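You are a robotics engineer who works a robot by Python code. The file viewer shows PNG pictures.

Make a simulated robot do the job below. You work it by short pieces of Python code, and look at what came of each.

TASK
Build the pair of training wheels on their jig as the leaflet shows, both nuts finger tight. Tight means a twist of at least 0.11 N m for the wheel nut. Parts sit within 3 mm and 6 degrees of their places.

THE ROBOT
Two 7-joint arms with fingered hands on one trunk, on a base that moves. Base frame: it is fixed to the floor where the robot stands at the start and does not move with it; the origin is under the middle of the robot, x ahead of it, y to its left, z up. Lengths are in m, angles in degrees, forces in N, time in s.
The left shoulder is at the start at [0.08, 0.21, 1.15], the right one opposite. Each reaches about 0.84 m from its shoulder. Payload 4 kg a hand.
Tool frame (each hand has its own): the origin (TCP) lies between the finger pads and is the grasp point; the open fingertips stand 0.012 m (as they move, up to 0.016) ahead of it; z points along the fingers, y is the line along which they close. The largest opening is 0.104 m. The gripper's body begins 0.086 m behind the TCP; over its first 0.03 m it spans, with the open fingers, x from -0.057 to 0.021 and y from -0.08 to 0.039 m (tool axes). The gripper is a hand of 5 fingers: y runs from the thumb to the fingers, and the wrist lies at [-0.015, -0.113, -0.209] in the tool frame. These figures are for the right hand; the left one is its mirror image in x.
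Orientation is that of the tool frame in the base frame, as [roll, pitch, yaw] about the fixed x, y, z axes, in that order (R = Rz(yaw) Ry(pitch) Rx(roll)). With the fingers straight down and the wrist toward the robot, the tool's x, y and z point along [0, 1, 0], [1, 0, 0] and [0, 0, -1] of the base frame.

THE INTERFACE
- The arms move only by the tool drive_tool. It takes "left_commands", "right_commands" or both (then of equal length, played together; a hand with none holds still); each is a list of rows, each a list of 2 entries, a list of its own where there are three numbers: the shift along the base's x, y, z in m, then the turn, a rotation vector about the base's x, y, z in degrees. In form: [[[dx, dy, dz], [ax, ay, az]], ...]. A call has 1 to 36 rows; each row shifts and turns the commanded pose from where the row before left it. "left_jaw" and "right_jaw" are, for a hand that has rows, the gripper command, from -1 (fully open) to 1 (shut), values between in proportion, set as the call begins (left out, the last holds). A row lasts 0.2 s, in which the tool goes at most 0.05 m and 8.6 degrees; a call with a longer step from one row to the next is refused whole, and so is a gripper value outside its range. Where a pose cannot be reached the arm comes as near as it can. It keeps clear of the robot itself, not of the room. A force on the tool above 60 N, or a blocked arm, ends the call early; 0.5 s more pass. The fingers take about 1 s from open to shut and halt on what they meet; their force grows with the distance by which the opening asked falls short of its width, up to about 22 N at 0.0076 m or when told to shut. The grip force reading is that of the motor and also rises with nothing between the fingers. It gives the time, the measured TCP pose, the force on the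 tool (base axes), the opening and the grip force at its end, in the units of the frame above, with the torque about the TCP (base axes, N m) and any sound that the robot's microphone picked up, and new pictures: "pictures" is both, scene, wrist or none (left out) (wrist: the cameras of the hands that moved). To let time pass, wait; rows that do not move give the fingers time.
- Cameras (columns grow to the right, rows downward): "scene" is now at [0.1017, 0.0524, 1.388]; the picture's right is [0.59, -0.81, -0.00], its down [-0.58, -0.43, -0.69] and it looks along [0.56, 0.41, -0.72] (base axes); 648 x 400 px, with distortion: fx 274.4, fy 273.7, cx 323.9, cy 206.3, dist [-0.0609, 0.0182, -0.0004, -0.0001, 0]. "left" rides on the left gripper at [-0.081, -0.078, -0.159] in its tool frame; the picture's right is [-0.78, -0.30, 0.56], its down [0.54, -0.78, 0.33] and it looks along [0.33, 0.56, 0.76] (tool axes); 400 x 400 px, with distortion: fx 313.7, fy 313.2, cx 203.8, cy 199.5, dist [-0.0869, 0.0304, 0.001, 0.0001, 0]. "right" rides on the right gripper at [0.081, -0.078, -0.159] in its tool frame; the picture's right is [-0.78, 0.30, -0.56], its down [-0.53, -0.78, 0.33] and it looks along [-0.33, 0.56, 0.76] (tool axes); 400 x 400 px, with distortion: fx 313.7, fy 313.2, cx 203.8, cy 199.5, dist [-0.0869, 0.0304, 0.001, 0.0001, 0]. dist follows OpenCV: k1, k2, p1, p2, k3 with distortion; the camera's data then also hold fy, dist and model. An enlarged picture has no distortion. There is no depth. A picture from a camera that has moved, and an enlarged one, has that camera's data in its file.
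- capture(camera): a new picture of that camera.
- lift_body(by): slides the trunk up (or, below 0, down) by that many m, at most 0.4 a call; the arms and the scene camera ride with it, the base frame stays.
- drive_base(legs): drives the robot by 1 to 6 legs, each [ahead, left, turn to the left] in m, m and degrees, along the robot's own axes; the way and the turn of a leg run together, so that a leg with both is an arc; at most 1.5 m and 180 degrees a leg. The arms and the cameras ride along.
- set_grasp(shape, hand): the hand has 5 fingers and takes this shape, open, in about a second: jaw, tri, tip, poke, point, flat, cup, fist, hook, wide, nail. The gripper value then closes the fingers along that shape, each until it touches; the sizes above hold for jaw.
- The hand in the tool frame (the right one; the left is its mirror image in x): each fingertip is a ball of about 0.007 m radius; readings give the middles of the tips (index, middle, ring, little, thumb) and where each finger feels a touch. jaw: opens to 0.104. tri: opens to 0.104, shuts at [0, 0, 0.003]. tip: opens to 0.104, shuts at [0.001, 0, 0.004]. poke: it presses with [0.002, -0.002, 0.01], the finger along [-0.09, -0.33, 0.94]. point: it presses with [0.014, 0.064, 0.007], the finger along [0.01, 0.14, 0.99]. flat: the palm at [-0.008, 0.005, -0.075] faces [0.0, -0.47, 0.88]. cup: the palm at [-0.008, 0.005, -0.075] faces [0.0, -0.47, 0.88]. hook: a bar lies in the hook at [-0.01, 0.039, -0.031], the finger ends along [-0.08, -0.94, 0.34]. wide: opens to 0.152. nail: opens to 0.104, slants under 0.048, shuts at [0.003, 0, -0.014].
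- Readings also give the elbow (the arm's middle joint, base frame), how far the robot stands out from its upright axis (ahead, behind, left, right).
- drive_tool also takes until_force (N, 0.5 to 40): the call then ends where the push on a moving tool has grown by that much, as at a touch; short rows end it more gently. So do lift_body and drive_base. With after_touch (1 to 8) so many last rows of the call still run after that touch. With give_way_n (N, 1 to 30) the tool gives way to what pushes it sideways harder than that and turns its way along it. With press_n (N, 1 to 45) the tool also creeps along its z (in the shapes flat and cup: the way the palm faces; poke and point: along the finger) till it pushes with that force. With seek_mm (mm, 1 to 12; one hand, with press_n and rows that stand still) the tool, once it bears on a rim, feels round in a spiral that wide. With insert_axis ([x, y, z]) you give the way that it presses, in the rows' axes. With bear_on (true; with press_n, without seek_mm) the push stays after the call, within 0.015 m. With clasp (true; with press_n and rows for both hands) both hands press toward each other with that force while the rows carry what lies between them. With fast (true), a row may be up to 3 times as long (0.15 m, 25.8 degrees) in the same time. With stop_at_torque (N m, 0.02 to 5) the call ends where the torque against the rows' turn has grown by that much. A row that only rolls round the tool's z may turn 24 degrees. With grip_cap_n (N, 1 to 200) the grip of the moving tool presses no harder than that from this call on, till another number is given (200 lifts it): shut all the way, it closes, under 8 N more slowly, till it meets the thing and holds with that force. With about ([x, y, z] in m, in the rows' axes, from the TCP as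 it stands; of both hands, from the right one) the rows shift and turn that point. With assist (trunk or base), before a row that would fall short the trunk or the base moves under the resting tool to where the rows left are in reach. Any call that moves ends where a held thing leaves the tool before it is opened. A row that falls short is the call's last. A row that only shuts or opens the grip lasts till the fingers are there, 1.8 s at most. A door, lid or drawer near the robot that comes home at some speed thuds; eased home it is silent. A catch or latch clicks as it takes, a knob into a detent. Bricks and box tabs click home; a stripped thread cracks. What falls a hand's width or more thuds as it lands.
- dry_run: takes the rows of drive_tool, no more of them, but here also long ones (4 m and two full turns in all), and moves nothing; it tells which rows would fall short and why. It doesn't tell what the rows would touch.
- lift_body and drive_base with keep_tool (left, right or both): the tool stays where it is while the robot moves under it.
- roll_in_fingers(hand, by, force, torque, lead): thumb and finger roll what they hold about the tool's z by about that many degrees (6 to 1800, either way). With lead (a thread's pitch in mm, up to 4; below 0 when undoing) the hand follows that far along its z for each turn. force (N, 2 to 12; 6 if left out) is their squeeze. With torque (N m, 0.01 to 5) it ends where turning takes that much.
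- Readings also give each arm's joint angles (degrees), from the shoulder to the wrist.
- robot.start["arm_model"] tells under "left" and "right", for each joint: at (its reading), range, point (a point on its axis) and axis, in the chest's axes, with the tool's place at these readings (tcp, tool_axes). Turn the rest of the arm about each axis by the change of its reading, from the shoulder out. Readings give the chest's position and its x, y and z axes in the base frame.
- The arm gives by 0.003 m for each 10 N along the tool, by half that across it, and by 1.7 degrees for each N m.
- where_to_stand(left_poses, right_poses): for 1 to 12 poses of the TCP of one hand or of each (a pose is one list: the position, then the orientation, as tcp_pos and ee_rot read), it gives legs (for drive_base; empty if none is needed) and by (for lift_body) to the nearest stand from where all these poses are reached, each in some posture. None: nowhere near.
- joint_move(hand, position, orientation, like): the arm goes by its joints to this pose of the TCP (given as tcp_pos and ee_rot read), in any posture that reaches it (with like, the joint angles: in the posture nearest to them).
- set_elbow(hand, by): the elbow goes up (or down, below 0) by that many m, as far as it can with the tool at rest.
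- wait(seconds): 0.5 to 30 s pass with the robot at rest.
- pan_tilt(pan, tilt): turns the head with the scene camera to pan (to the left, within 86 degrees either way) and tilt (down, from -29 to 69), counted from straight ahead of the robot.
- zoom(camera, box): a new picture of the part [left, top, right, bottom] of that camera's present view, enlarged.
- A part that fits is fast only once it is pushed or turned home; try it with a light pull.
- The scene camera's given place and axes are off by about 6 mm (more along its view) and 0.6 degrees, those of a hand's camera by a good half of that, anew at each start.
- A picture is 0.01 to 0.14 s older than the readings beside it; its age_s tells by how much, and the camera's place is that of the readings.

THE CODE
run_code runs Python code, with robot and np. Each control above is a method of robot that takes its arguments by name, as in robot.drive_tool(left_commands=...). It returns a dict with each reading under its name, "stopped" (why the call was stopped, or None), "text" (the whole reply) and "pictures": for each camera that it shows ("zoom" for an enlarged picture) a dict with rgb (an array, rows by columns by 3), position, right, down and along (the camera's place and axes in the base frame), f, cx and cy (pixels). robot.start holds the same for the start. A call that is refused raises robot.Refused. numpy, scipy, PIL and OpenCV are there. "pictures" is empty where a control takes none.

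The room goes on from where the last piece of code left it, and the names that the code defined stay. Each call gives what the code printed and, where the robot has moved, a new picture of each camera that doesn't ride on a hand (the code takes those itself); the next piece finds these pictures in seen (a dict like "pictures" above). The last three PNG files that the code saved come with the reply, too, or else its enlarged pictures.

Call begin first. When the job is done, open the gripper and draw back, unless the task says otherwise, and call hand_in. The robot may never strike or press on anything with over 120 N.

Request:
begin()

```text
The code runs in /workdir/runs/start0.
t: 0.0
left_tcp_pos: [0.4454, 0.3866, 1.1838]
left_ee_rot: [-179.9, 0.0, 90.0]
left_ft_force: [-0.1, -0.3, 0.1]
left_moment: [-0.02, 0.0, -0.01]
left_opening: 0.1039
left_finger_force: 0.0
left_shape: jaw
left_fingertips: [[-0.0058, 0.0579, 0.0027], [0.0109, 0.0589, 0.0032], [0.0277, 0.06, 0.0], [0.043, 0.0563, -0.0194], [-0.0004, -0.0586, 0.0025]]
left_joint angles: [63.3, 90.0, -29.5, 89.7, 72.4, -115.4, 13.8]
left_elbow: [0.2049, 0.4824, 1.1298]
right_tcp_pos: [0.4974, -0.048, 1.1426]
right_ee_rot: [-180.0, 0.1, 90.0]
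right_ft_force: [0.4, 0.3, -0.2]
right_moment: [-0.03, -0.01, -0.02]
right_opening: 0.1034
right_finger_force: 0.1
right_shape: jaw
right_fingertips: [[0.0057, 0.0582, 0.0023], [-0.011, 0.0595, 0.004], [-0.0283, 0.0586, 0.0006], [-0.0432, 0.057, -0.0191], [0.0001, -0.0583, 0.0023]]
right_joint angles: [-49.7, 81.7, 29.1, 91.5, -57.1, -115.4, -15.2]
right_elbow: [0.2641, 0.0212, 1.0893]
trunk travel left (down, up): [-0.525, 0.315]
robot x, y, heading: [0.0018, 0.0024, -0.2]
stands out: [0.574, 0.27, 0.552, 0.299]
chest position: [0.0029, 0.0025, 1.1508]
chest axes: [[1.0, 0.0, -0.0025], [0.0, 1.0, -0.0017], [0.0025, 0.0017, 1.0]]
head pan, tilt: [36.2, 46.0]
at 0 s; pictures: scene
```

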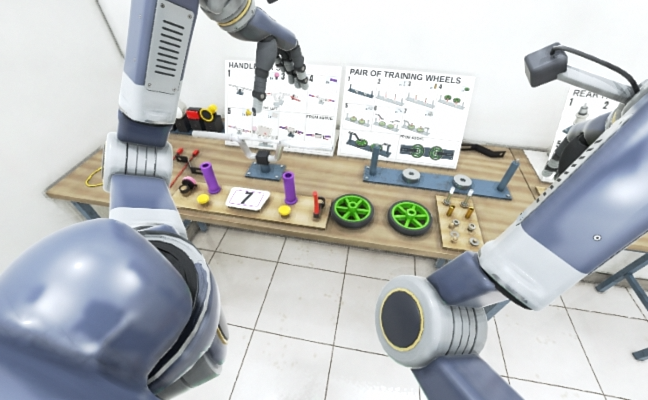

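```python
import numpy as np
from PIL import Image
def save(p,name): Image.fromarray(np.asarray(p['rgb']).astype(np.uint8)).save(name)
r=robot.zoom(camera='scene',box=[335,60,485,175]); save(r['pictures']['zoom'],'a.png')
print(r['text'])
print({k:v for k,v in r['pictures']['zoom'].items() if k!='rgb'}, r['pictures']['zoom']['rgb'].shape)
r=robot.zoom(camera='scene',box=[320,135,530,265]); save(r['pictures']['zoom'],'b.png')
print(robot.start.keys())
print(robot.start['arm_model'])
```

```text
3.31 times; it has an f, cx and cy of its own
{'position': array([0.1017, 0.0524, 1.388 ]), 'right': array([ 5.910e-01, -8.067e-01, -1.000e-04]), 'down': array([-0.5818, -0.4261, -0.6928]), 'along': array([ 0.5589,  0.4094, -0.7211]), 'f': 909.1, 'cx': 29.7, 'cy': 501.9, 'age_s': 0.096} (398, 648, 3)
dict_keys(['stopped', 'text', 't', 'left_tcp_pos', 'left_ee_rot', 'left_ft_force', 'left_moment', 'left_opening', 'left_finger_force', 'left_shape', 'left_fingertips', 'left_joint angles', 'left_elbow', 'right_tcp_pos', 'right_ee_rot', 'right_ft_force', 'right_moment', 'right_opening', 'right_finger_force', 'right_shape', 'right_fingertips', 'right_joint angles', 'right_elbow', 'trunk travel left (down, up)', 'robot x, y, heading', 'stands out', 'chest position', 'chest axes', 'head pan, tilt', 'pictures', 'arm_model'])
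{'left': {'at': [63.31, 90.04, -29.46, 89.71, 72.41, -115.38, 13.85], 'range': [[-107.0, 107.0], [-66.0, 124.0], [-147.0, 147.0], [2.0, 147.0], [-164.0, 164.0], [-115.0, 115.0], [-172.0, 172.0]], 'point': [[0.077, 0.2079, 0.0706], [0.0772, 0.208, 0.0006], [0.1176, 0.2884, 0.001], [0.2032, 0.4805, -0.0158], [0.2364, 0.4416, 0.0679], [0.326, 0.3971, 0.2457], [0.3684, 0.3972, 0.1899]], 'axis': [[-0.0025, -0.0017, 1.0], [0.8935, -0.4491, 0.0014], [-0.4491, -0.8935, -0.0034], [0.7793, -0.3898, -0.4906], [-0.4393, 0.2184, -0.8714], [-0.1905, -0.9706, -0.1473], [-0.6049, -0.0021, 0.7963]], 'slides': [False, False, False, False, False, False, False], 'tcp': [0.4403, 0.3826, 0.0368], 'tool_axes': [[-0.0001, 1.0, 0.0026], [1.0, 0.0, 0.0038], [0.0038, 0.0026, -1.0]]}, 'right': {'at': [-49.73, 81.67, 29.14, 91.46, -57.08, -115.4, -15.19], 'range': [[-107.0, 107.0], [-66.0, 124.0], [-147.0, 147.0], [2.0, 147.0], [-164.0, 164.0], [-115.0, 115.0], [-172.0, 172.0]], 'point': [[0.077, -0.2121, 0.0699], [0.0772, -0.212, -0.0001], [0.1348, -0.144, -0.0129], [0.2601, 0.019, -0.06], [0.2889, -0.019, 0.0258], [0.3775, -0.0677, 0.2029], [0.4199, -0.0675, 0.1471]], 'axis': [[0.0025, 0.0017, -1.0], [0.763, -0.6464, 0.0008], [0.6399, 0.7552, -0.1421], [0.622, -0.6176, -0.4813], [0.4348, -0.2388, 0.8683], [-0.2086, -0.9647, -0.1609], [0.6048, 0.0021, -0.7963]], 'slides': [False, False, False, False, False, False, False], 'tcp': [0.4918, -0.0521, -0.0059], 'tool_axes': [[-0.0001, 1.0, 0.0025], [1.0, 0.0001, 0.0038], [0.0038, 0.0025, -1.0]]}}
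at 0 s; pictures: a.png, b.png
```

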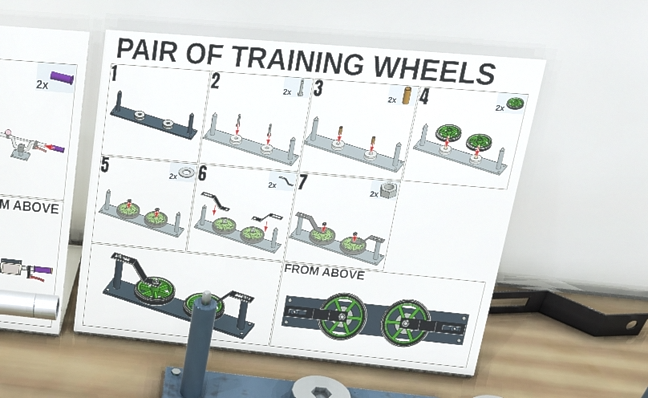

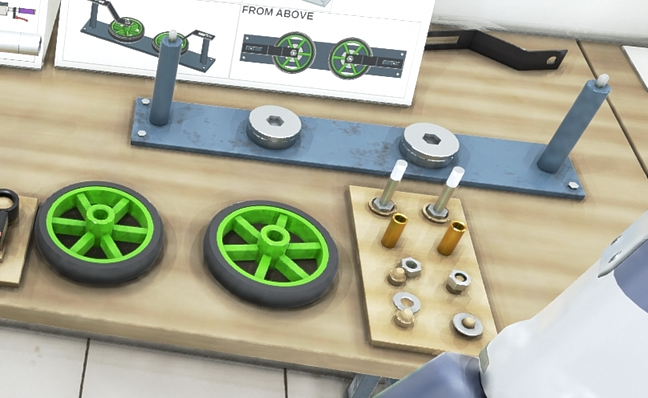

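```python
def Z(box,name,cam='scene'):
    r=robot.zoom(camera=cam,box=box); p=r['pictures']['zoom']; save(p,name); return p
Z([340,72,410,115],'a.png');Z([400,76,475,122],'b.png');Z([338,100,432,160],'c.png')
```

```text
at 0 s; pictures: a.png, b.png, c.png
```

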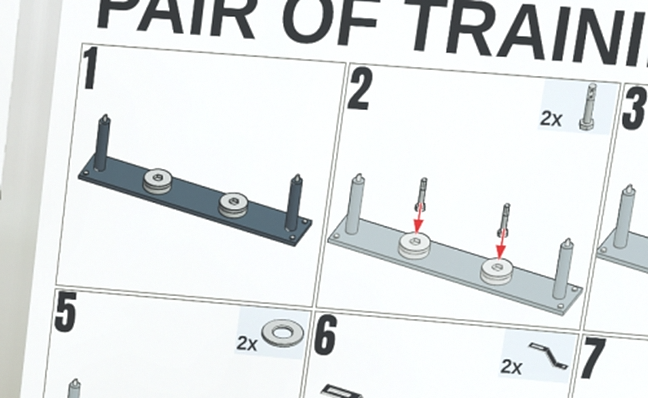

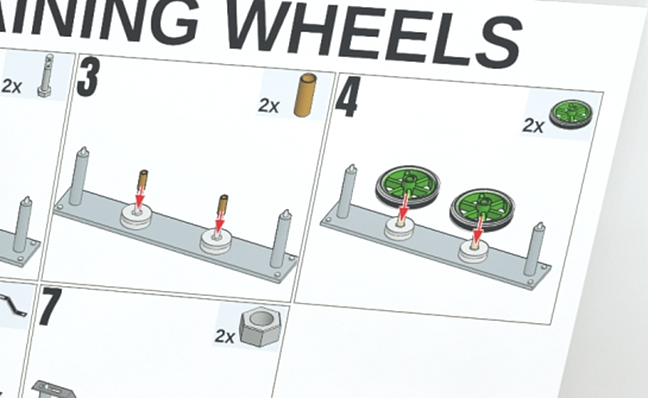

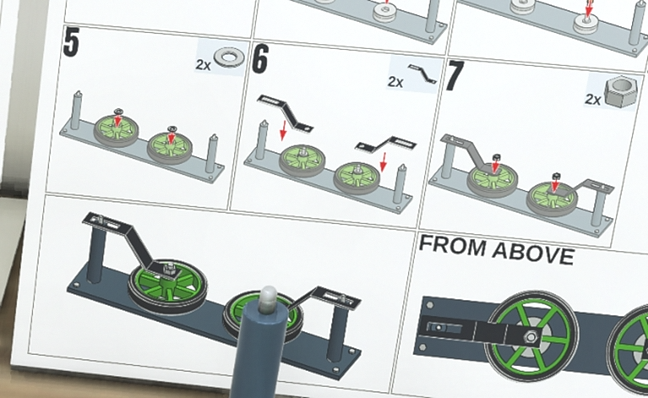

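```python
Z([425,170,500,255],'a.png');Z([455,130,530,175],'b.png')
r=robot.pan_tilt(pan=0,tilt=40); save(r['pictures']['scene'],'c.png'); print(r['text'])
```

```text
t: 1.4
left_tcp_pos: [0.445, 0.3867, 1.1839]
left_ee_rot: [-179.9, 0.0, 90.0]
left_ft_force: [0.5, 0.2, 0.2]
left_moment: [0.03, 0.01, -0.02]
left_opening: 0.1039
left_finger_force: 0.0
left_shape: jaw
left_fingertips: [[-0.0058, 0.0579, 0.0027], [0.0109, 0.0589, 0.0032], [0.0277, 0.06, 0.0], [0.043, 0.0563, -0.0194], [-0.0004, -0.0586, 0.0025]]
left_joint angles: [63.3, 90.1, -29.4, 89.7, 72.5, -115.5, 13.9]
left_elbow: [0.2027, 0.4853, 1.1355]
right_tcp_pos: [0.4977, -0.048, 1.1425]
right_ee_rot: [-180.0, 0.1, 90.0]
right_ft_force: [-0.4, 0.1, 0.4]
right_moment: [-0.01, -0.01, -0.02]
right_opening: 0.1034
right_finger_force: 0.0
right_shape: jaw
right_fingertips: [[0.0057, 0.0582, 0.0023], [-0.011, 0.0595, 0.004], [-0.0283, 0.0586, 0.0006], [-0.0432, 0.057, -0.0191], [0.0001, -0.0583, 0.0023]]
right_joint angles: [-49.7, 81.7, 29.1, 91.3, -57.1, -115.4, -15.2]
right_elbow: [0.2641, 0.0212, 1.0893]
trunk travel left (down, up): [-0.525, 0.315]
robot x, y, heading: [0.0018, 0.0024, -0.2]
stands out: [0.574, 0.27, 0.552, 0.299]
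chest position: [0.0029, 0.0025, 1.1508]
chest axes: [[1.0, 0.0, -0.0024], [0.0, 1.0, -0.0017], [0.0024, 0.0017, 1.0]]
head pan, tilt: [0.0, 40.1]
at 1 s; pictures: scene, a.png, b.png, c.png
```

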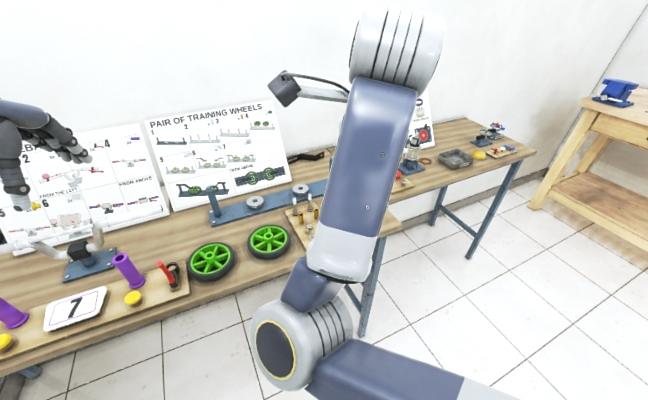

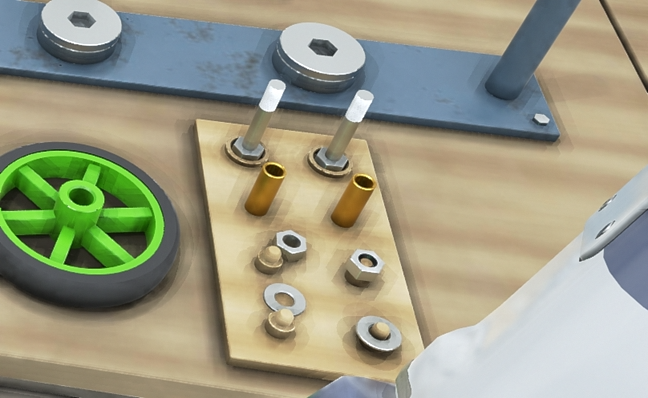

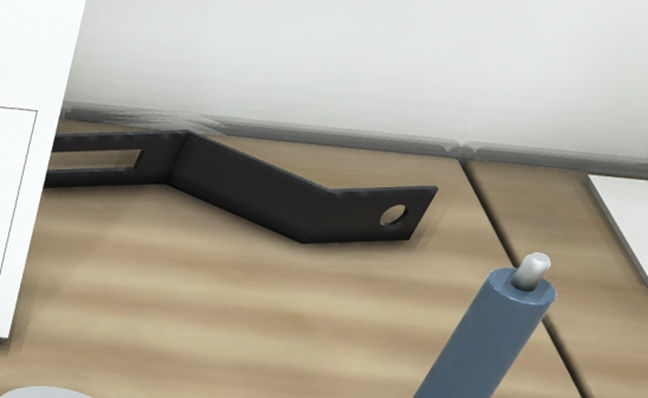

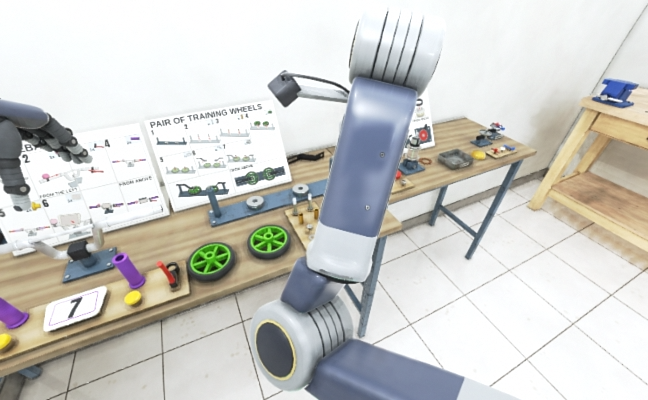

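```python
import cv2
from scipy.spatial.transform import Rotation as Rot
p=seen['scene']; print({k:v for k,v in p.items() if k!='rgb'})
def ray(p,u,v):
    f=p['f']; fy=p.get('fy',f)
    if 'dist' in p and p['dist'] is not None:
        K=np.array([[f,0,p['cx']],[0,fy,p['cy']],[0,0,1.]])
        x,y=cv2.undistortPoints(np.array([[[u,v]]],float),K,np.array(p['dist'],float))[0,0]
    else: x,y=(u-p['cx'])/f,(v-p['cy'])/fy
    d=x*np.array(p['right'])+y*np.array(p['down'])+np.array(p['along'])
    return np.array(p['position'],float),d/np.linalg.norm(d)
def onz(p,u,v,z):
    o,d=ray(p,u,v); return o+d*(z-o[2])/d[2]
def proj(p,X):
    X=np.atleast_2d(X)-np.array(p['position'])
    c=np.stack([X@np.array(p['right']),X@np.array(p['down']),X@np.array(p['along'])],1)
    f=p['f']; fy=p.get('fy',f)
    K=np.array([[f,0,p['cx']],[0,fy,p['cy']],[0,0,1.]])
    dist=np.array(p['dist'],float) if 'dist' in p and p['dist'] is not None else np.zeros(5)
    return cv2.projectPoints(c,np.zeros(3),np.zeros(3),K,dist)[0][:,0]
def tri(obs):
    A=np.zeros((3,3));b=np.zeros(3);rs=[]
    for p,u,v in obs:
        o,d=ray(p,u,v);M=np.eye(3)-np.outer(d,d);A+=M;b+=M@o;rs.append((o,M))
    X=np.linalg.solve(A,b)
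    return X,[round(float(np.linalg.norm(M@(X-o))),4) for o,M in rs]
np.set_printoptions(precision=4,suppress=True,linewidth=150)
S0=robot.start['pictures']['scene']; S1=p
L0=robot.capture(camera='left')['pictures']['left']; save(L0,'a.png')
R0=robot.capture(camera='right')['pictures']['right']; save(R0,'b.png')
print({k:v for k,v in R0.items() if k!='rgb'})
for z in (0.7,0.75,0.8):
    print(z,[onz(S0,*uv,z)[:2] for uv in [(47,194),(445,254),(352,210),(410,217),(411,175),(462,181),(500,153)]])
```

```text
{'position': array([0.1229, 0.0024, 1.3971]), 'right': array([ 2.0e-04, -1.0e+00,  1.7e-03]), 'down': array([-0.6455, -0.0015, -0.7638]), 'along': array([ 0.7638, -0.0009, -0.6455]), 'f': 274.4, 'cx': 323.9, 'cy': 206.3, 'fy': 273.7, 'dist': array([-0.0609,  0.0182, -0.0004, -0.0001,  0.    ]), 'model': 'radial', 'age_s': 0.116}
{'position': array([0.4195, 0.0338, 1.3012]), 'right': array([ 0.2967, -0.7739,  0.5595]), 'down': array([-0.7772, -0.5361, -0.3293]), 'along': array([ 0.5549, -0.3371, -0.7605]), 'f': 313.7, 'cx': 203.8, 'cy': 199.5, 'fy': 313.2, 'dist': array([-0.0869,  0.0304,  0.001 ,  0.0001,  0.    ]), 'model': 'radial', 'age_s': 0.133}
0.7 [array([0.0633, 1.3327]), array([0.6893, 0.0306]), array([0.6777, 0.3547]), array([0.7659, 0.1792]), array([0.9756, 0.2676]), array([1.0615, 0.0913]), array([1.3572, 0.0094])]
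0.75 [array([0.0661, 1.2397]), array([0.6466, 0.0322]), array([0.6359, 0.3327]), array([0.7177, 0.17  ]), array([0.9121, 0.252 ]), array([0.9918, 0.0885]), array([1.266 , 0.0125])]
0.8 [array([0.0689, 1.1466]), array([0.6039, 0.0337]), array([0.594 , 0.3108]), array([0.6694, 0.1608]), array([0.8486, 0.2363]), array([0.922 , 0.0856]), array([1.1748, 0.0156])]
at 1 s; pictures: a.png, b.png
```

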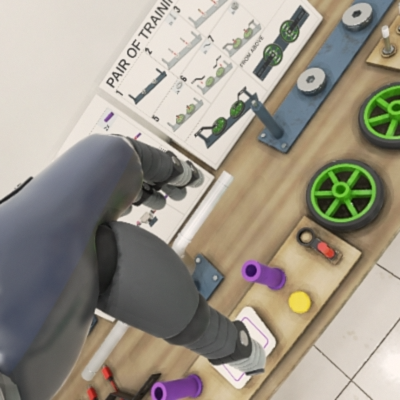

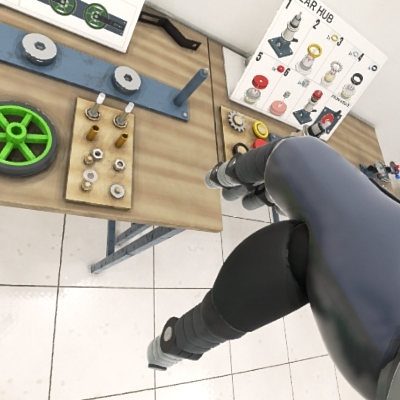

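```python
print('pocketL',tri([(S0,411,174.5),(S1,255,200),(L0,312,81),(R0,39,46)]))
print('pocketR',tri([(S0,462,180.5),(S1,301,188),(L0,357,15),(R0,127,77)]))
print('wheelL',tri([(S0,352,206),(S1,211,257),(L0,340,189)]))
print('wheelR',tri([(S0,410.5,213),(S1,269,238),(R0,17,130)]))
for uv in [(0,204),(222,231),(208,38)]: print(onz(R0,*uv,0.75))
for uv in [(47,194),(445,254)]: print(onz(S0,*uv,0.75))
```

```text
pocketL (array([0.8214, 0.2232, 0.8347]), [0.0104, 0.0043, 0.007, 0.0072])
pocketR (array([0.8882, 0.0787, 0.8372]), [0.0109, 0.0037, 0.0079, 0.0068])
wheelL (array([0.5877, 0.2998, 0.832 ]), [0.0085, 0.0038, 0.0119])
wheelR (array([0.6939, 0.1667, 0.7892]), [0.0018, 0.0013, 0.0023])
[0.5858 0.1184 0.75  ]
[ 0.7772 -0.2819  0.75  ]
[ 1.3424 -0.0277  0.75  ]
[0.0661 1.2397 0.75  ]
[0.6466 0.0322 0.75  ]
at 1 s; pictures: none, as the robot has not moved
```

```python
r=robot.drive_base(legs=[[0,0,25.9],[0.12,-0.27,0]]); print(r['text'])
```

```text
t: 5.2
left_tcp_pos: [0.4634, 0.343, 1.1824]
left_ee_rot: [-179.8, -0.1, 115.4]
left_ft_force: [0.5, -0.5, -1.0]
left_moment: [0.03, -0.02, -0.04]
left_opening: 0.1039
left_finger_force: 0.1
left_shape: jaw
left_fingertips: [[-0.0058, 0.0579, 0.0027], [0.0109, 0.0589, 0.0032], [0.0277, 0.06, 0.0], [0.043, 0.0563, -0.0194], [-0.0004, -0.0586, 0.0025]]
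left_joint angles: [63.3, 90.1, -29.5, 89.7, 72.5, -115.5, 13.9]
left_elbow: [0.2057, 0.3269, 1.1342]
right_tcp_pos: [0.6967, -0.0281, 1.1414]
right_ee_rot: [-179.8, 0.0, 115.4]
right_ft_force: [-0.6, 0.2, -0.2]
right_moment: [0.03, -0.01, -0.02]
right_opening: 0.1034
right_finger_force: 0.0
right_shape: jaw
right_fingertips: [[0.0057, 0.0582, 0.0023], [-0.011, 0.0595, 0.004], [-0.0283, 0.0586, 0.0006], [-0.0432, 0.057, -0.0191], [0.0001, -0.0583, 0.0023]]
right_joint angles: [-49.6, 81.7, 29.2, 91.3, -57.0, -115.4, -15.2]
right_elbow: [0.452, -0.0656, 1.0874]
trunk travel left (down, up): [-0.525, 0.315]
robot x, y, heading: [0.2251, -0.1993, 25.1]
stands out: [0.575, 0.27, 0.551, 0.3]
chest position: [0.2283, -0.1954, 1.1501]
chest axes: [[0.9033, 0.429, -0.0029], [-0.4291, 0.9033, -0.0007], [0.0023, 0.0019, 1.0]]
head pan, tilt: [0.0, 40.1]
at 5 s; pictures: scene
```

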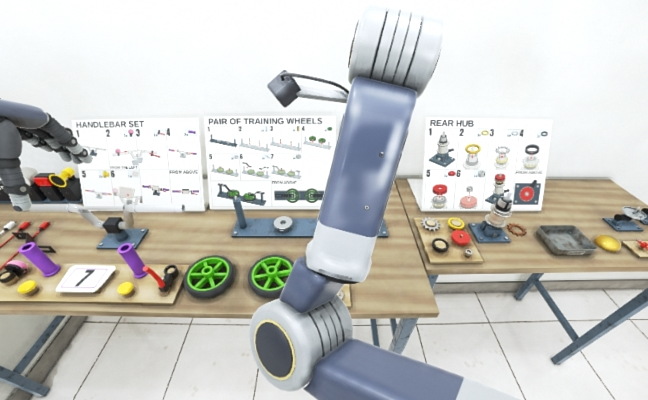

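```python
TH=25.4
RB=Rot.from_euler('z',TH,degrees=True); MB=RB.as_matrix()
def W(p): return MB@np.array(p,float)      # bench->base
def B(p): return MB.T@np.array(p,float)    # base->bench
ST={}
def upd(r):
    for k,v in r.items():
        if k not in('pictures',): ST[k]=v
    return r
upd(r)
def pos(h): return B(ST[h+'_tcp_pos'])
def rot(h): return RB.inv()*Rot.from_euler('xyz',ST[h+'_ee_rot'],degrees=True)  # in bench frame
DOWN=Rot.from_euler('xyz',[180,0,90],degrees=True)
def ori(yaw=0,pitch=0,roll=0):
    # turn about bench z, y, x applied to DOWN
    return Rot.from_euler('xyz',[roll,pitch,yaw],degrees=True)*DOWN
def show(h,r=None):
    e=(rot(h)*DOWN.inv()).as_euler('xyz',degrees=True)
    print(h,'t',ST['t'],'pos',pos(h),'rpy',np.round(e,1),'F',np.round(B(ST[h+'_ft_force']),1),'M',np.round(B(ST[h+'_moment']),2),'open',ST[h+'_opening'],'gf',ST[h+'_finger_force'],'stop',ST.get('stopped'))
    if r is not None:
        ex=[l for l in r['text'].split('\n') if not l.startswith(('t:','left_tcp','left_ee','left_ft','left_mom','left_open','left_finger_f','left_shape','left_fingertips','left_joint','left_elbow','right_tcp','right_ee','right_ft','right_mom','right_open','right_finger_f','right_shape','right_fingertips','right_joint','right_elbow','trunk t','robot x','stands','chest','head pan'))]
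        if ex: print('   ',ex)
def rows_to(h,p=None,R=None,step=0.04,astep=7.5,nmin=1):
    dp=np.zeros(3) if p is None else np.array(p,float)-pos(h)
    dr=np.zeros(3) if R is None else (R*rot(h).inv()).as_rotvec(degrees=True)
    n=max(nmin,int(np.ceil(max(np.linalg.norm(dp)/step,np.linalg.norm(dr)/astep))))
    return [[list(map(float,W(dp/n))),list(map(float,W(dr/n)))] for _ in range(n)]
def drive(h,rows,jaw=None,**kw):
    a={h+'_commands':rows}
    if jaw is not None: a[h+'_jaw']=float(jaw)
    return upd(robot.drive_tool(**a,**kw))
def go(h,p=None,R=None,step=0.04,astep=7.5,jaw=None,q=False,**kw):
    rows=rows_to(h,p,R,step,astep)
    while rows:
        r=drive(h,rows[:36],jaw,**kw); rows=rows[36:]
        if r['stopped']: break
    if not q: show(h,r)
    return r
def rel(h,d,n=1,turn=(0,0,0),jaw=None,q=False,**kw):
    r=drive(h,[[list(map(float,W(np.array(d)/n))),list(map(float,W(np.array(turn)/n)))]]*n,jaw,**kw)
    if not q: show(h,r)
    return r
def dry(h,p=None,R=None):
    r=robot.dry_run(**{h+'_commands':rows_to(h,p,R,0.06,10)}); print(r['text']); return r
def onzB(p,u,v,z): return B(onz(p,u,v,z))
def triB(obs):
    X,e=tri(obs); return B(X),e
def projB(p,X): return proj(p,(MB@np.atleast_2d(X).T).T)
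def cap(c,name=None):
    p=robot.capture(camera=c)['pictures'][c]
    if name: save(p,name)
    return p
show('left');show('right'); print(B(ST['chest position']))
dry('right',[0.58,-0.72,1.12])
```

```text
left t 5.2 pos [0.5657 0.1111 1.1824] rpy [0.1 0.2 0. ] F [ 0.2 -0.7 -1. ] M [ 0.02 -0.03 -0.04] open 0.1039 gf 0.1 stop None
right t 5.2 pos [ 0.6173 -0.3242  1.1414] rpy [0.  0.2 0. ] F [-0.5  0.4 -0.2] M [ 0.02 -0.02 -0.02] open 0.1034 gf 0.0 stop None
[ 0.1224 -0.2744  1.1501]
every row is in reach
right fingertips at the last pose, as now bent (base frame): [[0.881, -0.372, 1.117], [0.889, -0.387, 1.116], [0.897, -0.402, 1.12], [0.901, -0.416, 1.139], [0.778, -0.427, 1.118]]
at 5 s; pictures: scene
```

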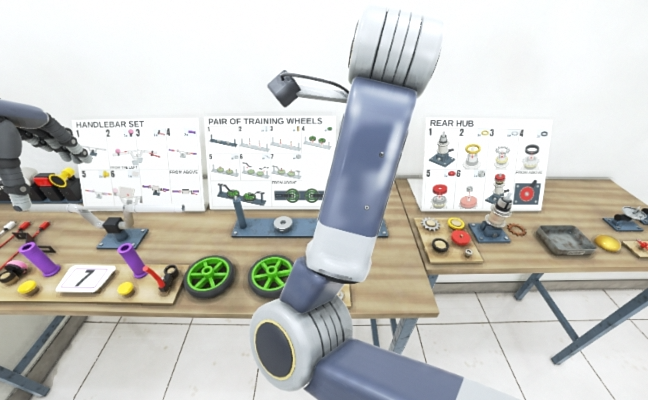

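```python
go('right',[0.56,-0.72,1.10])
S2=cap('scene')
Z([180,160,450,320],'a.png'); Z([320,160,430,230],'b.png'); print(ST['right_joint angles'])
```

```text
right t 8.5 pos [ 0.5597 -0.7184  1.1002] rpy [-0.1  0.1 -0. ] F [-0.4  0.4 -0.3] M [0.01 0.   0.03] open 0.1034 gf 0.1 stop None
    ["right joints allow a turn about the tool's z of: [160.0, -30.0]"]
[-4.7, 110.1, 74.9, 93.2, -73.4, -102.5, -85.0]
at 9 s; pictures: scene, a.png, b.png
```

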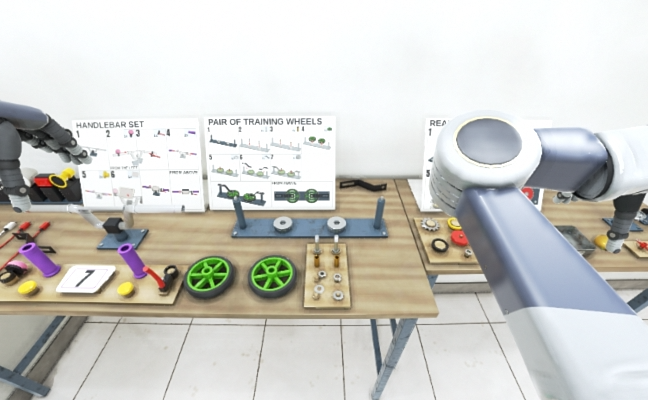

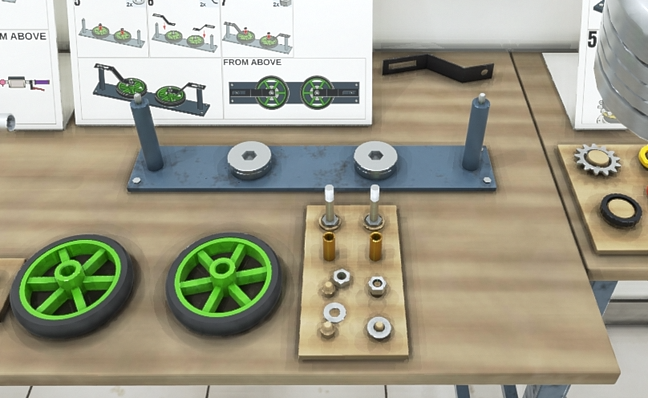

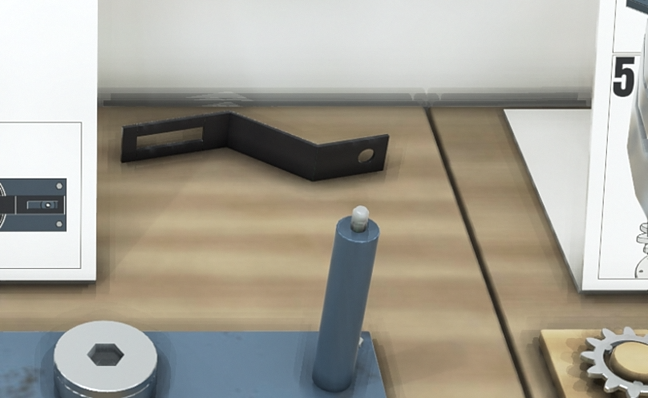

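```python
Z([0,160,200,310],'a.png')
r=upd(robot.pan_tilt(pan=45,tilt=35)); S3=r['pictures']['scene']; save(S3,'b.png')
r=upd(robot.pan_tilt(pan=-50,tilt=35)); S4=r['pictures']['scene']; save(S4,'c.png')
r=upd(robot.pan_tilt(pan=0,tilt=45))
```

```text
at 14 s; pictures: scene, a.png, b.png, c.png
```

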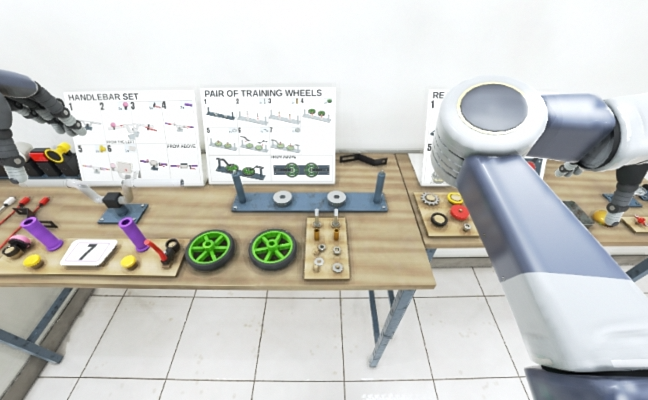

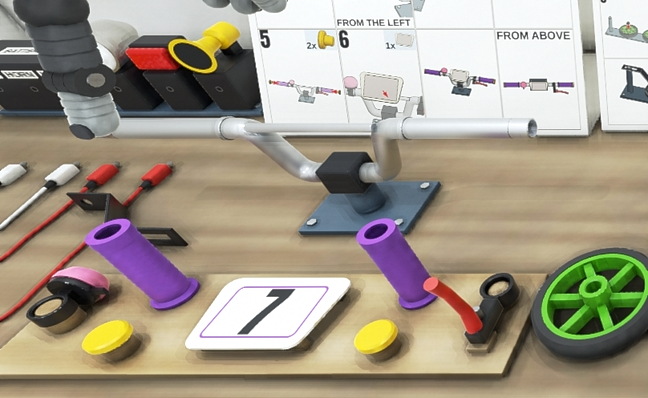

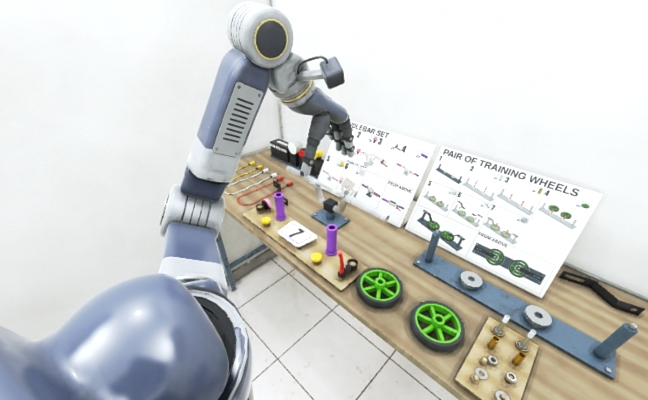

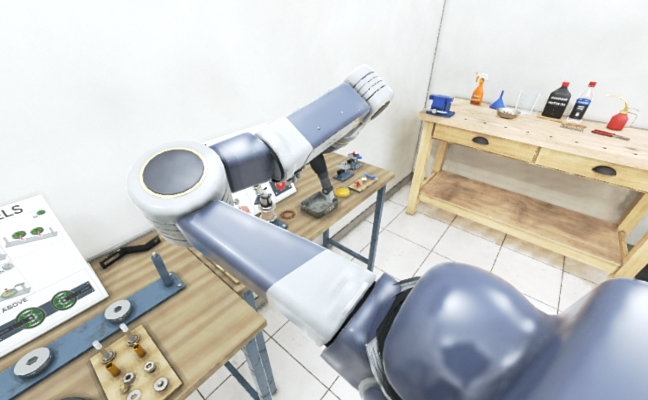

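```python
S5=cap('scene')
Z([0,185,90,260],'a.png'); Z([205,150,275,185],'b.png'); Z([268,150,338,185],'c.png')
```

```text
at 14 s; pictures: a.png, b.png, c.png
```

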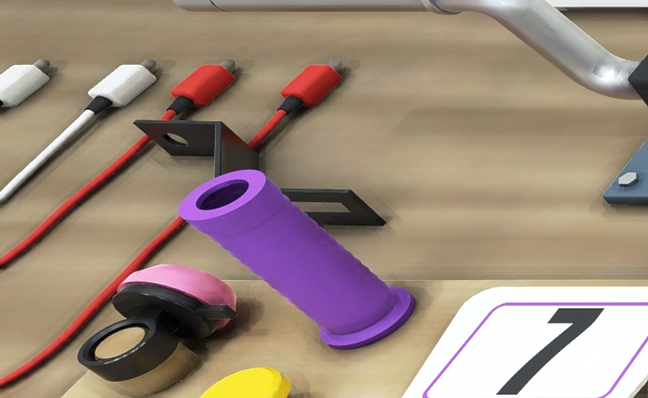

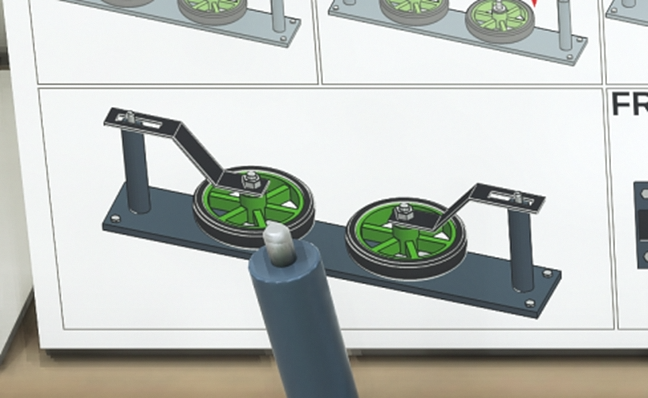

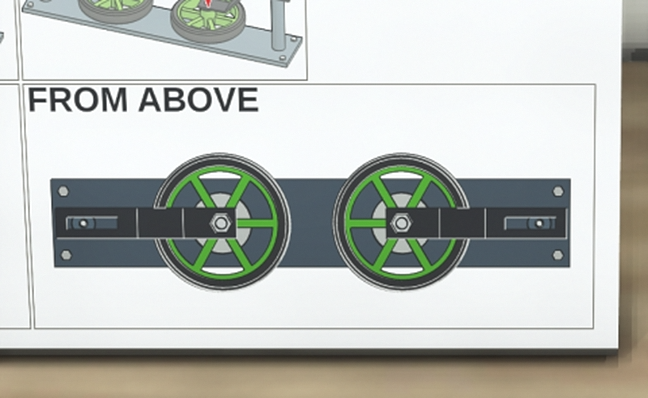

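```python
r=upd(robot.lift_body(by=0.08))
r=upd(robot.drive_base(legs=[[0.10,0.05,0]])); print(r['text'])
print(B(ST['chest position']))
dry('right',[0.68,-0.38,1.0])
```

```text
t: 17.1
left_tcp_pos: [0.5303, 0.4332, 1.264]
left_ee_rot: [-179.9, 0.1, 115.4]
left_ft_force: [-1.2, -0.1, 1.0]
left_moment: [-0.01, 0.0, 0.01]
left_opening: 0.1039
left_finger_force: 0.0
left_shape: jaw
left_fingertips: [[-0.0058, 0.0579, 0.0027], [0.0109, 0.0589, 0.0032], [0.0277, 0.06, 0.0], [0.043, 0.0563, -0.0194], [-0.0004, -0.0586, 0.0025]]
left_joint angles: [63.4, 90.1, -29.3, 89.6, 72.5, -115.6, 13.8]
left_elbow: [0.2717, 0.4171, 1.212]
right_tcp_pos: [0.8851, -0.3166, 1.1786]
right_ee_rot: [-179.9, 0.1, 115.6]
right_ft_force: [-0.2, 0.3, -0.9]
right_moment: [0.0, 0.0, 0.02]
right_opening: 0.1035
right_finger_force: 0.0
right_shape: jaw
right_fingertips: [[0.0057, 0.0582, 0.0023], [-0.011, 0.0595, 0.004], [-0.0283, 0.0586, 0.0006], [-0.0432, 0.057, -0.0191], [0.0001, -0.0583, 0.0023]]
right_joint angles: [-4.7, 110.7, 75.0, 93.0, -74.0, -102.3, -85.0]
right_elbow: [0.6938, -0.1013, 1.3294]
trunk travel left (down, up): [-0.604, 0.236]
robot x, y, heading: [0.2977, -0.1082, 25.4]
stands out: [0.522, 0.27, 0.551, 0.506]
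chest position: [0.2983, -0.1041, 1.2293]
chest axes: [[0.9022, 0.4314, -0.0029], [-0.4314, 0.9022, -0.0008], [0.0023, 0.0019, 1.0]]
head pan, tilt: [0.0, 44.9]
[ 0.2248 -0.222   1.2293]
every row is in reach
right fingertips at the last pose, as now bent (base frame): [[0.826, -0.021, 0.998], [0.834, -0.036, 0.997], [0.842, -0.052, 1.001], [0.846, -0.066, 1.02], [0.723, -0.077, 0.999]]
at 17 s; pictures: scene
```

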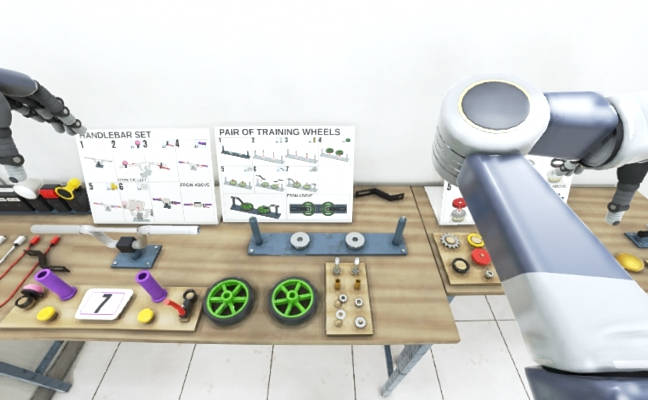

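```python
S6=cap('scene')
SZ1=Z([310,222,390,292],'s1.png'); SZ2=Z([310,280,390,340],'s2.png'); SZ3=Z([240,208,330,264],'s3.png'); SZ4=Z([330,208,420,264],'s4.png')
go('right',[0.66,-0.42,1.0])
print(ST['right_joint angles'],B(ST['right_elbow']))
R1=cap('right','a.png')
```

```text
right t 19.2 pos [ 0.6571 -0.4215  1.0004] rpy [-0.2  0.1  0.2] F [-0.6 -0.1  0.2] M [0.06 0.03 0.02] open 0.1035 gf 0.0 stop None
    ["right joints allow a turn about the tool's z of: [210.0, -120.0]"]
[-61.5, 86.8, 93.7, 125.2, -51.0, -73.6, -69.3] [ 0.4258 -0.1588  1.213 ]
at 19 s; pictures: scene, s3.png, s4.png, a.png
```

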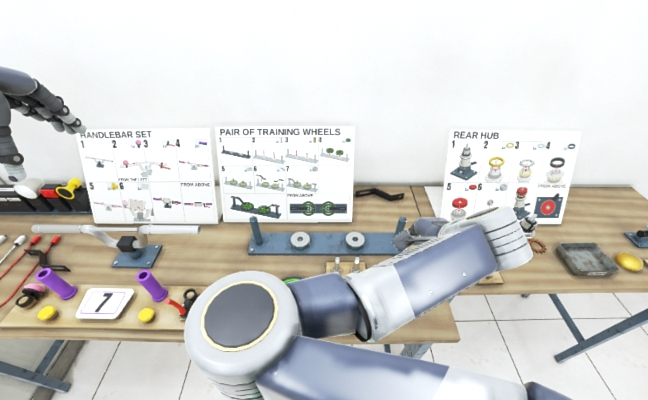

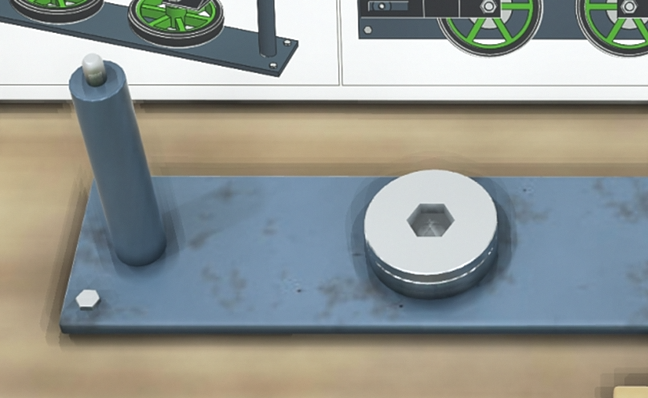

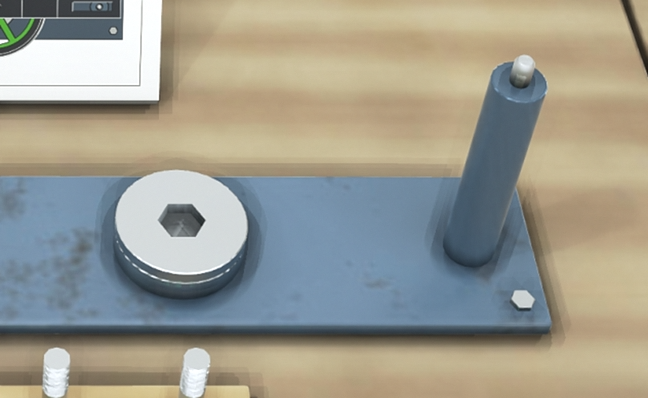

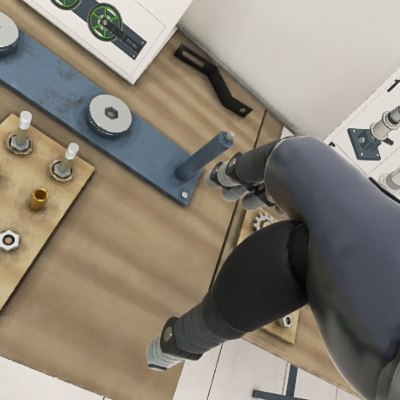

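```python
from scipy.optimize import least_squares
AM=robot.start['arm_model']
def fk(h,q,full=False):
    m=AM[h]; Rm=np.eye(3); t=np.zeros(3); pts=[]
    for i in range(7):
        a=np.array(m['axis'][i]); a=a/np.linalg.norm(a); p=np.array(m['point'][i])
        pts.append(Rm@p+t)
        Ri=Rot.from_rotvec(a*np.radians(q[i]-m['at'][i])).as_matrix()
        t=Rm@(p-Ri@p)+t; Rm=Rm@Ri
    P=Rm@np.array(m['tcp'])+t; A=Rm@np.array(m['tool_axes']).T
    C=MB.T@np.array(ST['chest axes']).T; c=B(ST['chest position'])
    if full: return C@P+c, C@A, [C@x+c for x in pts]
    return C@P+c, C@A
P,A,pts=fk('right',ST['right_joint angles'],True); print(P,pos('right')); print(A, rot('right').as_matrix()); print(np.array(pts))
def ik(h,p,R,q0,w=1e-4):
    lo,hi=np.array(AM[h]['range']).T
    q0=np.clip(np.array(q0,float),lo+2.1,hi-2.1)
    def f(q):
        P,A=fk(h,q)
        return np.r_[(P-p)*10,(Rot.from_matrix(A)*R.inv()).as_rotvec(),(q-q0)*w]
    s=least_squares(f,q0,bounds=(lo+2,hi-2)); return s.x,np.linalg.norm(s.fun[:6])
for tgt in ([0.66,-0.42,1.0],[0.76,-0.3,0.83],[0.87,-0.155,0.85],[0.64,-0.3,0.80]):
  for q0 in ([50,60,-70,110,50,-60,60],[20,30,-30,110,0,-60,0]):
    q,e=ik('right',np.array(tgt),DOWN,q0); print(tgt,np.round(q),round(e,4),fk('right',q,True)[2][3])
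```

```text
[ 0.6549 -0.4218  0.9997] [ 0.6571 -0.4215  1.0004]
[[-0.0025  1.      0.0007]
 [ 1.      0.0025 -0.0012]
 [-0.0011  0.0007 -1.    ]] [[-0.0035  1.     -0.0017]
 [ 1.      0.0035 -0.0035]
 [-0.0035 -0.0017 -1.    ]]
[[ 0.3015 -0.4322  1.2986]
 [ 0.3016 -0.4322  1.2286]
 [ 0.3442 -0.3531  1.2236]
 [ 0.4263 -0.159   1.2132]
 [ 0.4509 -0.254   1.2129]
 [ 0.5412 -0.4368  1.2088]
 [ 0.5835 -0.4368  1.1529]]
[0.66, -0.42, 1.0] [ 63.  72. -85. 124.  46. -84.  57.] 0.0 [ 0.4141 -0.6938  1.1324]
[0.66, -0.42, 1.0] [  22.   25.  -25.  124.    9. -110.    9.] 0.0 [ 0.4021 -0.4824  0.9498]
[0.76, -0.3, 0.83] [ 32.  53. -93.  86.  20. -67.  65.] 0.0 [ 0.4962 -0.5752  1.0496]
[0.76, -0.3, 0.83] [  6.  22. -33.  86.  -5. -72.  29.] 0.0 [ 0.3967 -0.4528  0.9442]
[0.87, -0.155, 0.85] [ -9.  68. -81.  39.  36. -57.  62.] 0.0001 [ 0.5774 -0.4057  1.112 ]
[0.87, -0.155, 0.85] [-21.  54. -27.  39.  -3. -62.  44.] 0.0001 [ 0.5229 -0.3583  1.0391]
[0.64, -0.3, 0.8] [  46.   45. -113.  105.    5.  -74.   78.] 0.0001 [ 0.4397 -0.6026  1.023 ]
[0.64, -0.3, 0.8] [ 13.  -4. -38. 105. -18. -68.  26.] 0.0 [ 0.2628 -0.4361  0.9305]
at 19 s; pictures: none, as the robot has not moved
```

```python
def jm(h,p,R,like):
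    r=upd(robot.joint_move(hand=h,position=list(map(float,W(p))),orientation=list(map(float,(RB*R).as_euler('xyz',degrees=True))),like=list(map(float,like))))
    show(h,r); print(ST[h+'_joint angles'],B(ST[h+'_elbow'])); return r
go('right',[0.66,-0.42,1.05])
q,e=ik('right',np.array([0.66,-0.36,1.03]),DOWN,[63,72,-85,124,46,-84,57]); print(q,e)
jm('right',[0.66,-0.36,1.03],DOWN,q)
R2=cap('right','a.png')
```

```text
right t 20.0 pos [ 0.6597 -0.4206  1.0476] rpy [-0.1  0.1  0.2] F [-0.1 -0.9 -0.8] M [ 0.   -0.02 -0.03] open 0.1035 gf 0.0 stop None
    ["right joints allow a turn about the tool's z of: [210.0, -120.0]"]
[ 47.1951  74.931  -81.5044 122.9174  46.3139 -92.5867  67.9841] 2.221034094099496e-05
right t 26.4 pos [ 0.66   -0.36    1.0296] rpy [ 0.2  0.  -0.1] F [ 0.1 -0.6 -0.5] M [-0.01 -0.03 -0.02] open 0.1035 gf 0.1 stop None
[47.0, 71.2, -79.4, 123.6, 44.1, -95.3, 65.7] [ 0.4811 -0.6519  1.1387]
at 26 s; pictures: scene, a.png
```

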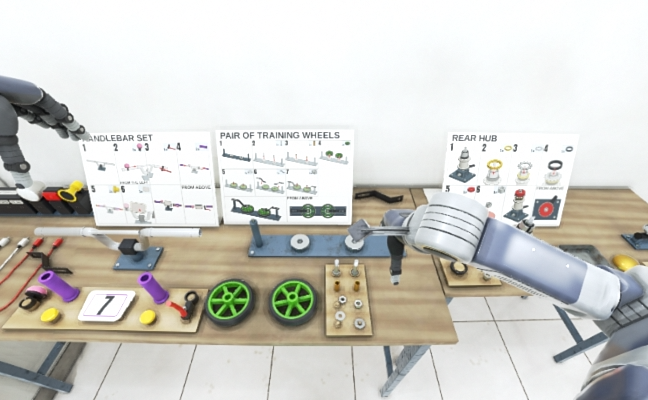

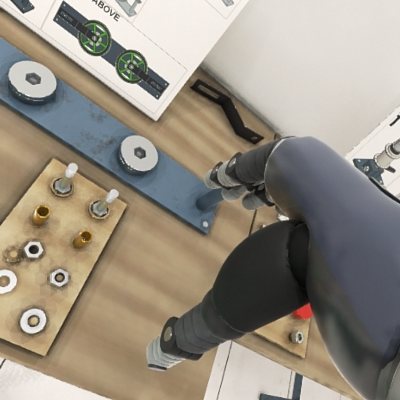

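```python
CAL={}  # camera -> (rotvec, shift) in camera axes
def fix(p):
    c=p.get('cam')
    if c not in CAL or p.get('fixed'): return p
    rv,t=CAL[c]; Rc=np.array([p['right'],p['down'],p['along']]).T
    Rn=Rc@Rot.from_rotvec(rv).as_matrix(); q=dict(p)
    q['position']=np.array(p['position'])+Rc@t; q['right'],q['down'],q['along']=Rn.T; q['fixed']=True; q['raw']=p
    return q
def cap(c,name=None):
    p=robot.capture(camera=c)['pictures'][c]; p['cam']=c
    if name: save(p,name)
    return fix(p)
def look(c,X,size=0.06,name=None,base=None):
    b=base if base is not None else cap(c)
    u,v=projB(b,X)[0]; dist=np.linalg.norm(W(X)-b['position'])
    H,Wd=b['rgb'].shape[:2]
    hv=max(b['f']*size/2/dist,H/12.); hu=hv*Wd/H
    u=min(max(u,hu),Wd-hu); v=min(max(v,hv),H-hv)
    p=robot.zoom(camera=c,box=[int(round(u-hu)),int(round(v-hv)),int(round(u+hu)),int(round(v+hv))])['pictures']['zoom']; p['cam']=c
    if name: save(p,name)
    return fix(p)
def ortho(p,c,size=0.08,n=400,grid=None):
    # top view: up = +x, left = +y
    s=(np.arange(n)-(n-1)/2)*size/n
    yy,xx=np.meshgrid(c[1]-s,c[0]-s)
    X=np.stack([xx.ravel(),yy.ravel(),np.full(n*n,c[2])],1)
    uv=projB(p,X).reshape(n,n,2).astype(np.float32)
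    im=cv2.remap(np.asarray(p['rgb']).astype(np.uint8),uv[...,0],uv[...,1],cv2.INTER_CUBIC)
    if grid:
        im=im.copy()
        for k in np.arange(-int(size/2/grid),int(size/2/grid)+1):
            a=int(round((n-1)/2+k*grid/size*n))
            for j in np.arange(-int(size/2/grid),int(size/2/grid)+1):
                b=int(round((n-1)/2+j*grid/size*n))
                cv2.drawMarker(im,(a,b),(255,0,0) if (k or j) else (255,0,255),cv2.MARKER_CROSS,4 if (k or j) else 12,1)
    return im
def opx(c,size,n,u,v): return np.array([c[0]-(v-(n-1)/2)*size/n,c[1]-(u-(n-1)/2)*size/n,c[2]])
def sv(ims,name='a.png',cols=None):
    ims=[np.asarray(i['rgb'] if isinstance(i,dict) else i).astype(np.uint8) for i in ims]
    cols=cols or len(ims); h=max(i.shape[0] for i in ims); w=max(i.shape[1] for i in ims)
    rows=-(-len(ims)//cols); out=np.zeros((rows*h,cols*w,3),np.uint8)
    for k,i in enumerate(ims): out[k//cols*h:k//cols*h+i.shape[0],k%cols*w:k%cols*w+i.shape[1]]=i
    Image.fromarray(out).save(name)
PR,e=triB([(R2,139,153),(R1,110,113),(SZ4,182,220)]); print(PR,e)
PL,e=triB([(R2,33,79),(SZ3,431,220)]); print(PL,e)
a=look('right',PR,0.08); b=look('right',PL,0.08)
sv([a,b,ortho(a,PR,grid=0.01),ortho(b,PL,grid=0.01)],'a.png',2)
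```

```text
[ 0.8621 -0.3186  0.8075] [0.0031, 0.0019, 0.0038]
[ 0.8741 -0.1456  0.7913] [0.0024, 0.0024]
at 26 s; pictures: a.png
```

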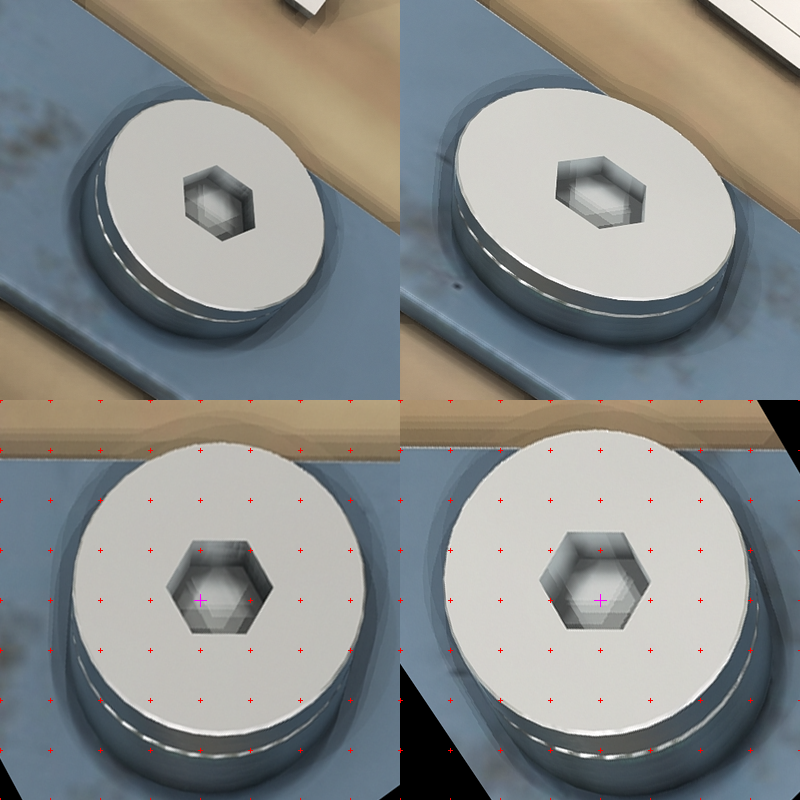

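```python
def hexc(p,c,size=0.09,n=450,dbg=False):
    im=ortho(p,c,size,n); g=cv2.GaussianBlur(im,(0,0),1).astype(float)
    v=g.min(2); 
    # plateau level: ring 14..22 mm about the centre guess
    yy,xx=np.mgrid[:n,:n]; rr=np.hypot(xx-n/2,yy-n/2)*size/n
    lv=np.median(v[(rr>0.016)&(rr<0.021)])
    m=(v>lv-16).astype(np.uint8)
    k,lab,st,ce=cv2.connectedComponentsWithStats(m)
    i=np.bincount(lab[(rr>0.016)&(rr<0.021)&(lab>0)]).argmax()
    cs,hi=cv2.findContours((lab==i).astype(np.uint8),cv2.RETR_CCOMP,cv2.CHAIN_APPROX_NONE)
    inner=[x for x,h_ in zip(cs,hi[0]) if h_[3]>=0]
    hull=cv2.convexHull(max(inner,key=cv2.contourArea)); M=cv2.moments(hull)
    u,w=M['m10']/M['m00'],M['m01']/M['m00']; af=np.sqrt(M['m00']/0.866)*size/n
    X=opx(c,size,n,u,w); im=im.copy(); cv2.drawContours(im,[hull],0,(255,0,0),1)
    return X,af,im[125:325,125:325]
OBS=[]; dbg=[]
def obs_pockets(cam='right'):
    b=cap(cam)
    for nm,X in (('PR',PR),('PL',PL)):
        u,v=projB(b,X)[0]
        if not(30<u<370 and 30<v<370): continue
        p=look(cam,X,0.08,base=b)
        try:
            Y,af,im=hexc(p,X); uv=projB(p,Y)[0]; OBS.append((nm,p,uv,af)); dbg.append(im); print(len(OBS)-1,nm,Y,round(af,4))
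        except Exception as ex: print(nm,'fail')
PR=np.array([0.865,-0.322,0.80]); PL=np.array([0.868,-0.150,0.80])
obs_pockets()
CAMR=np.array([0.081,-0.078,-0.159]); CR=np.array([[-0.78,0.30,-0.56],[-0.53,-0.78,0.33],[-0.33,0.56,0.76]])
def viewpose(X,R,dist,u=120,v=190,h='right'):
    d=np.array([(u-203.8)/313.7,(v-199.5)/313.2,1])@CR; d/=np.linalg.norm(d)
    o=CAMR+dist*d
    if h=='left':
        d=np.array([-(u-203.8)/313.7,(v-199.5)/313.2,1])@CR; d/=np.linalg.norm(d); o=(CAMR+dist*d)*[-1,1,1]
    return np.array(X)-R.apply(o)
q=ST['right_joint angles']
plan=[]
for X,yaw,pi,ro,dist,u,v in [(PR,0,0,0,0.33,150,200),(PR,40,0,0,0.34,150,150),(PR,85,0,0,0.34,150,220),(PL,85,0,0,0.34,100,250),(PL,40,0,0,0.34,150,200),(PL,0,0,0,0.34,100,200),(PR,-30,0,0,0.34,100,200),(PR,20,15,15,0.32,80,280)]:
    R=ori(yaw,pi,ro); p=viewpose(X,R,dist,u,v); q,e=ik('right',p,R,q); print(p,np.round(q),round(e,3)); plan.append((p,R))
```

```text
0 PR [ 0.8701 -0.3234  0.8   ] 0.0196
1 PL [ 0.8715 -0.1475  0.8   ] 0.0195
[ 0.778  -0.3389  0.9195] [ 37.  64. -88.  92.  32. -72.  59.] 0.0
[ 0.7929 -0.4397  0.9067] [ 52.  59. -77.  78.  70. -60. -22.] 0.0
[ 0.8622 -0.3971  0.9346] [ 19.  74. -60.  24.  93. -83. -86.] 0.0
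[ 0.8961 -0.1815  0.9598] [-11.  82. -59.   4.  95. -69. -78.] 0.079
[ 0.8072 -0.2206  0.928 ] [ 14.  53. -57.  73.  42. -67.   2.] 0.0
[ 0.7978 -0.2075  0.9461] [  3.  53. -55.  77.  14. -85.  51.] 0.0
[ 0.7754 -0.3367  0.9461] [  14.   45.  -53.   88.    1. -102.   66.] 0.0
[ 0.9302 -0.3756  0.929 ] [  3.  79. -18.   4.  39. -66. -21.] 0.021
at 26 s; pictures: 052_zoom.png, 053_zoom.png
```

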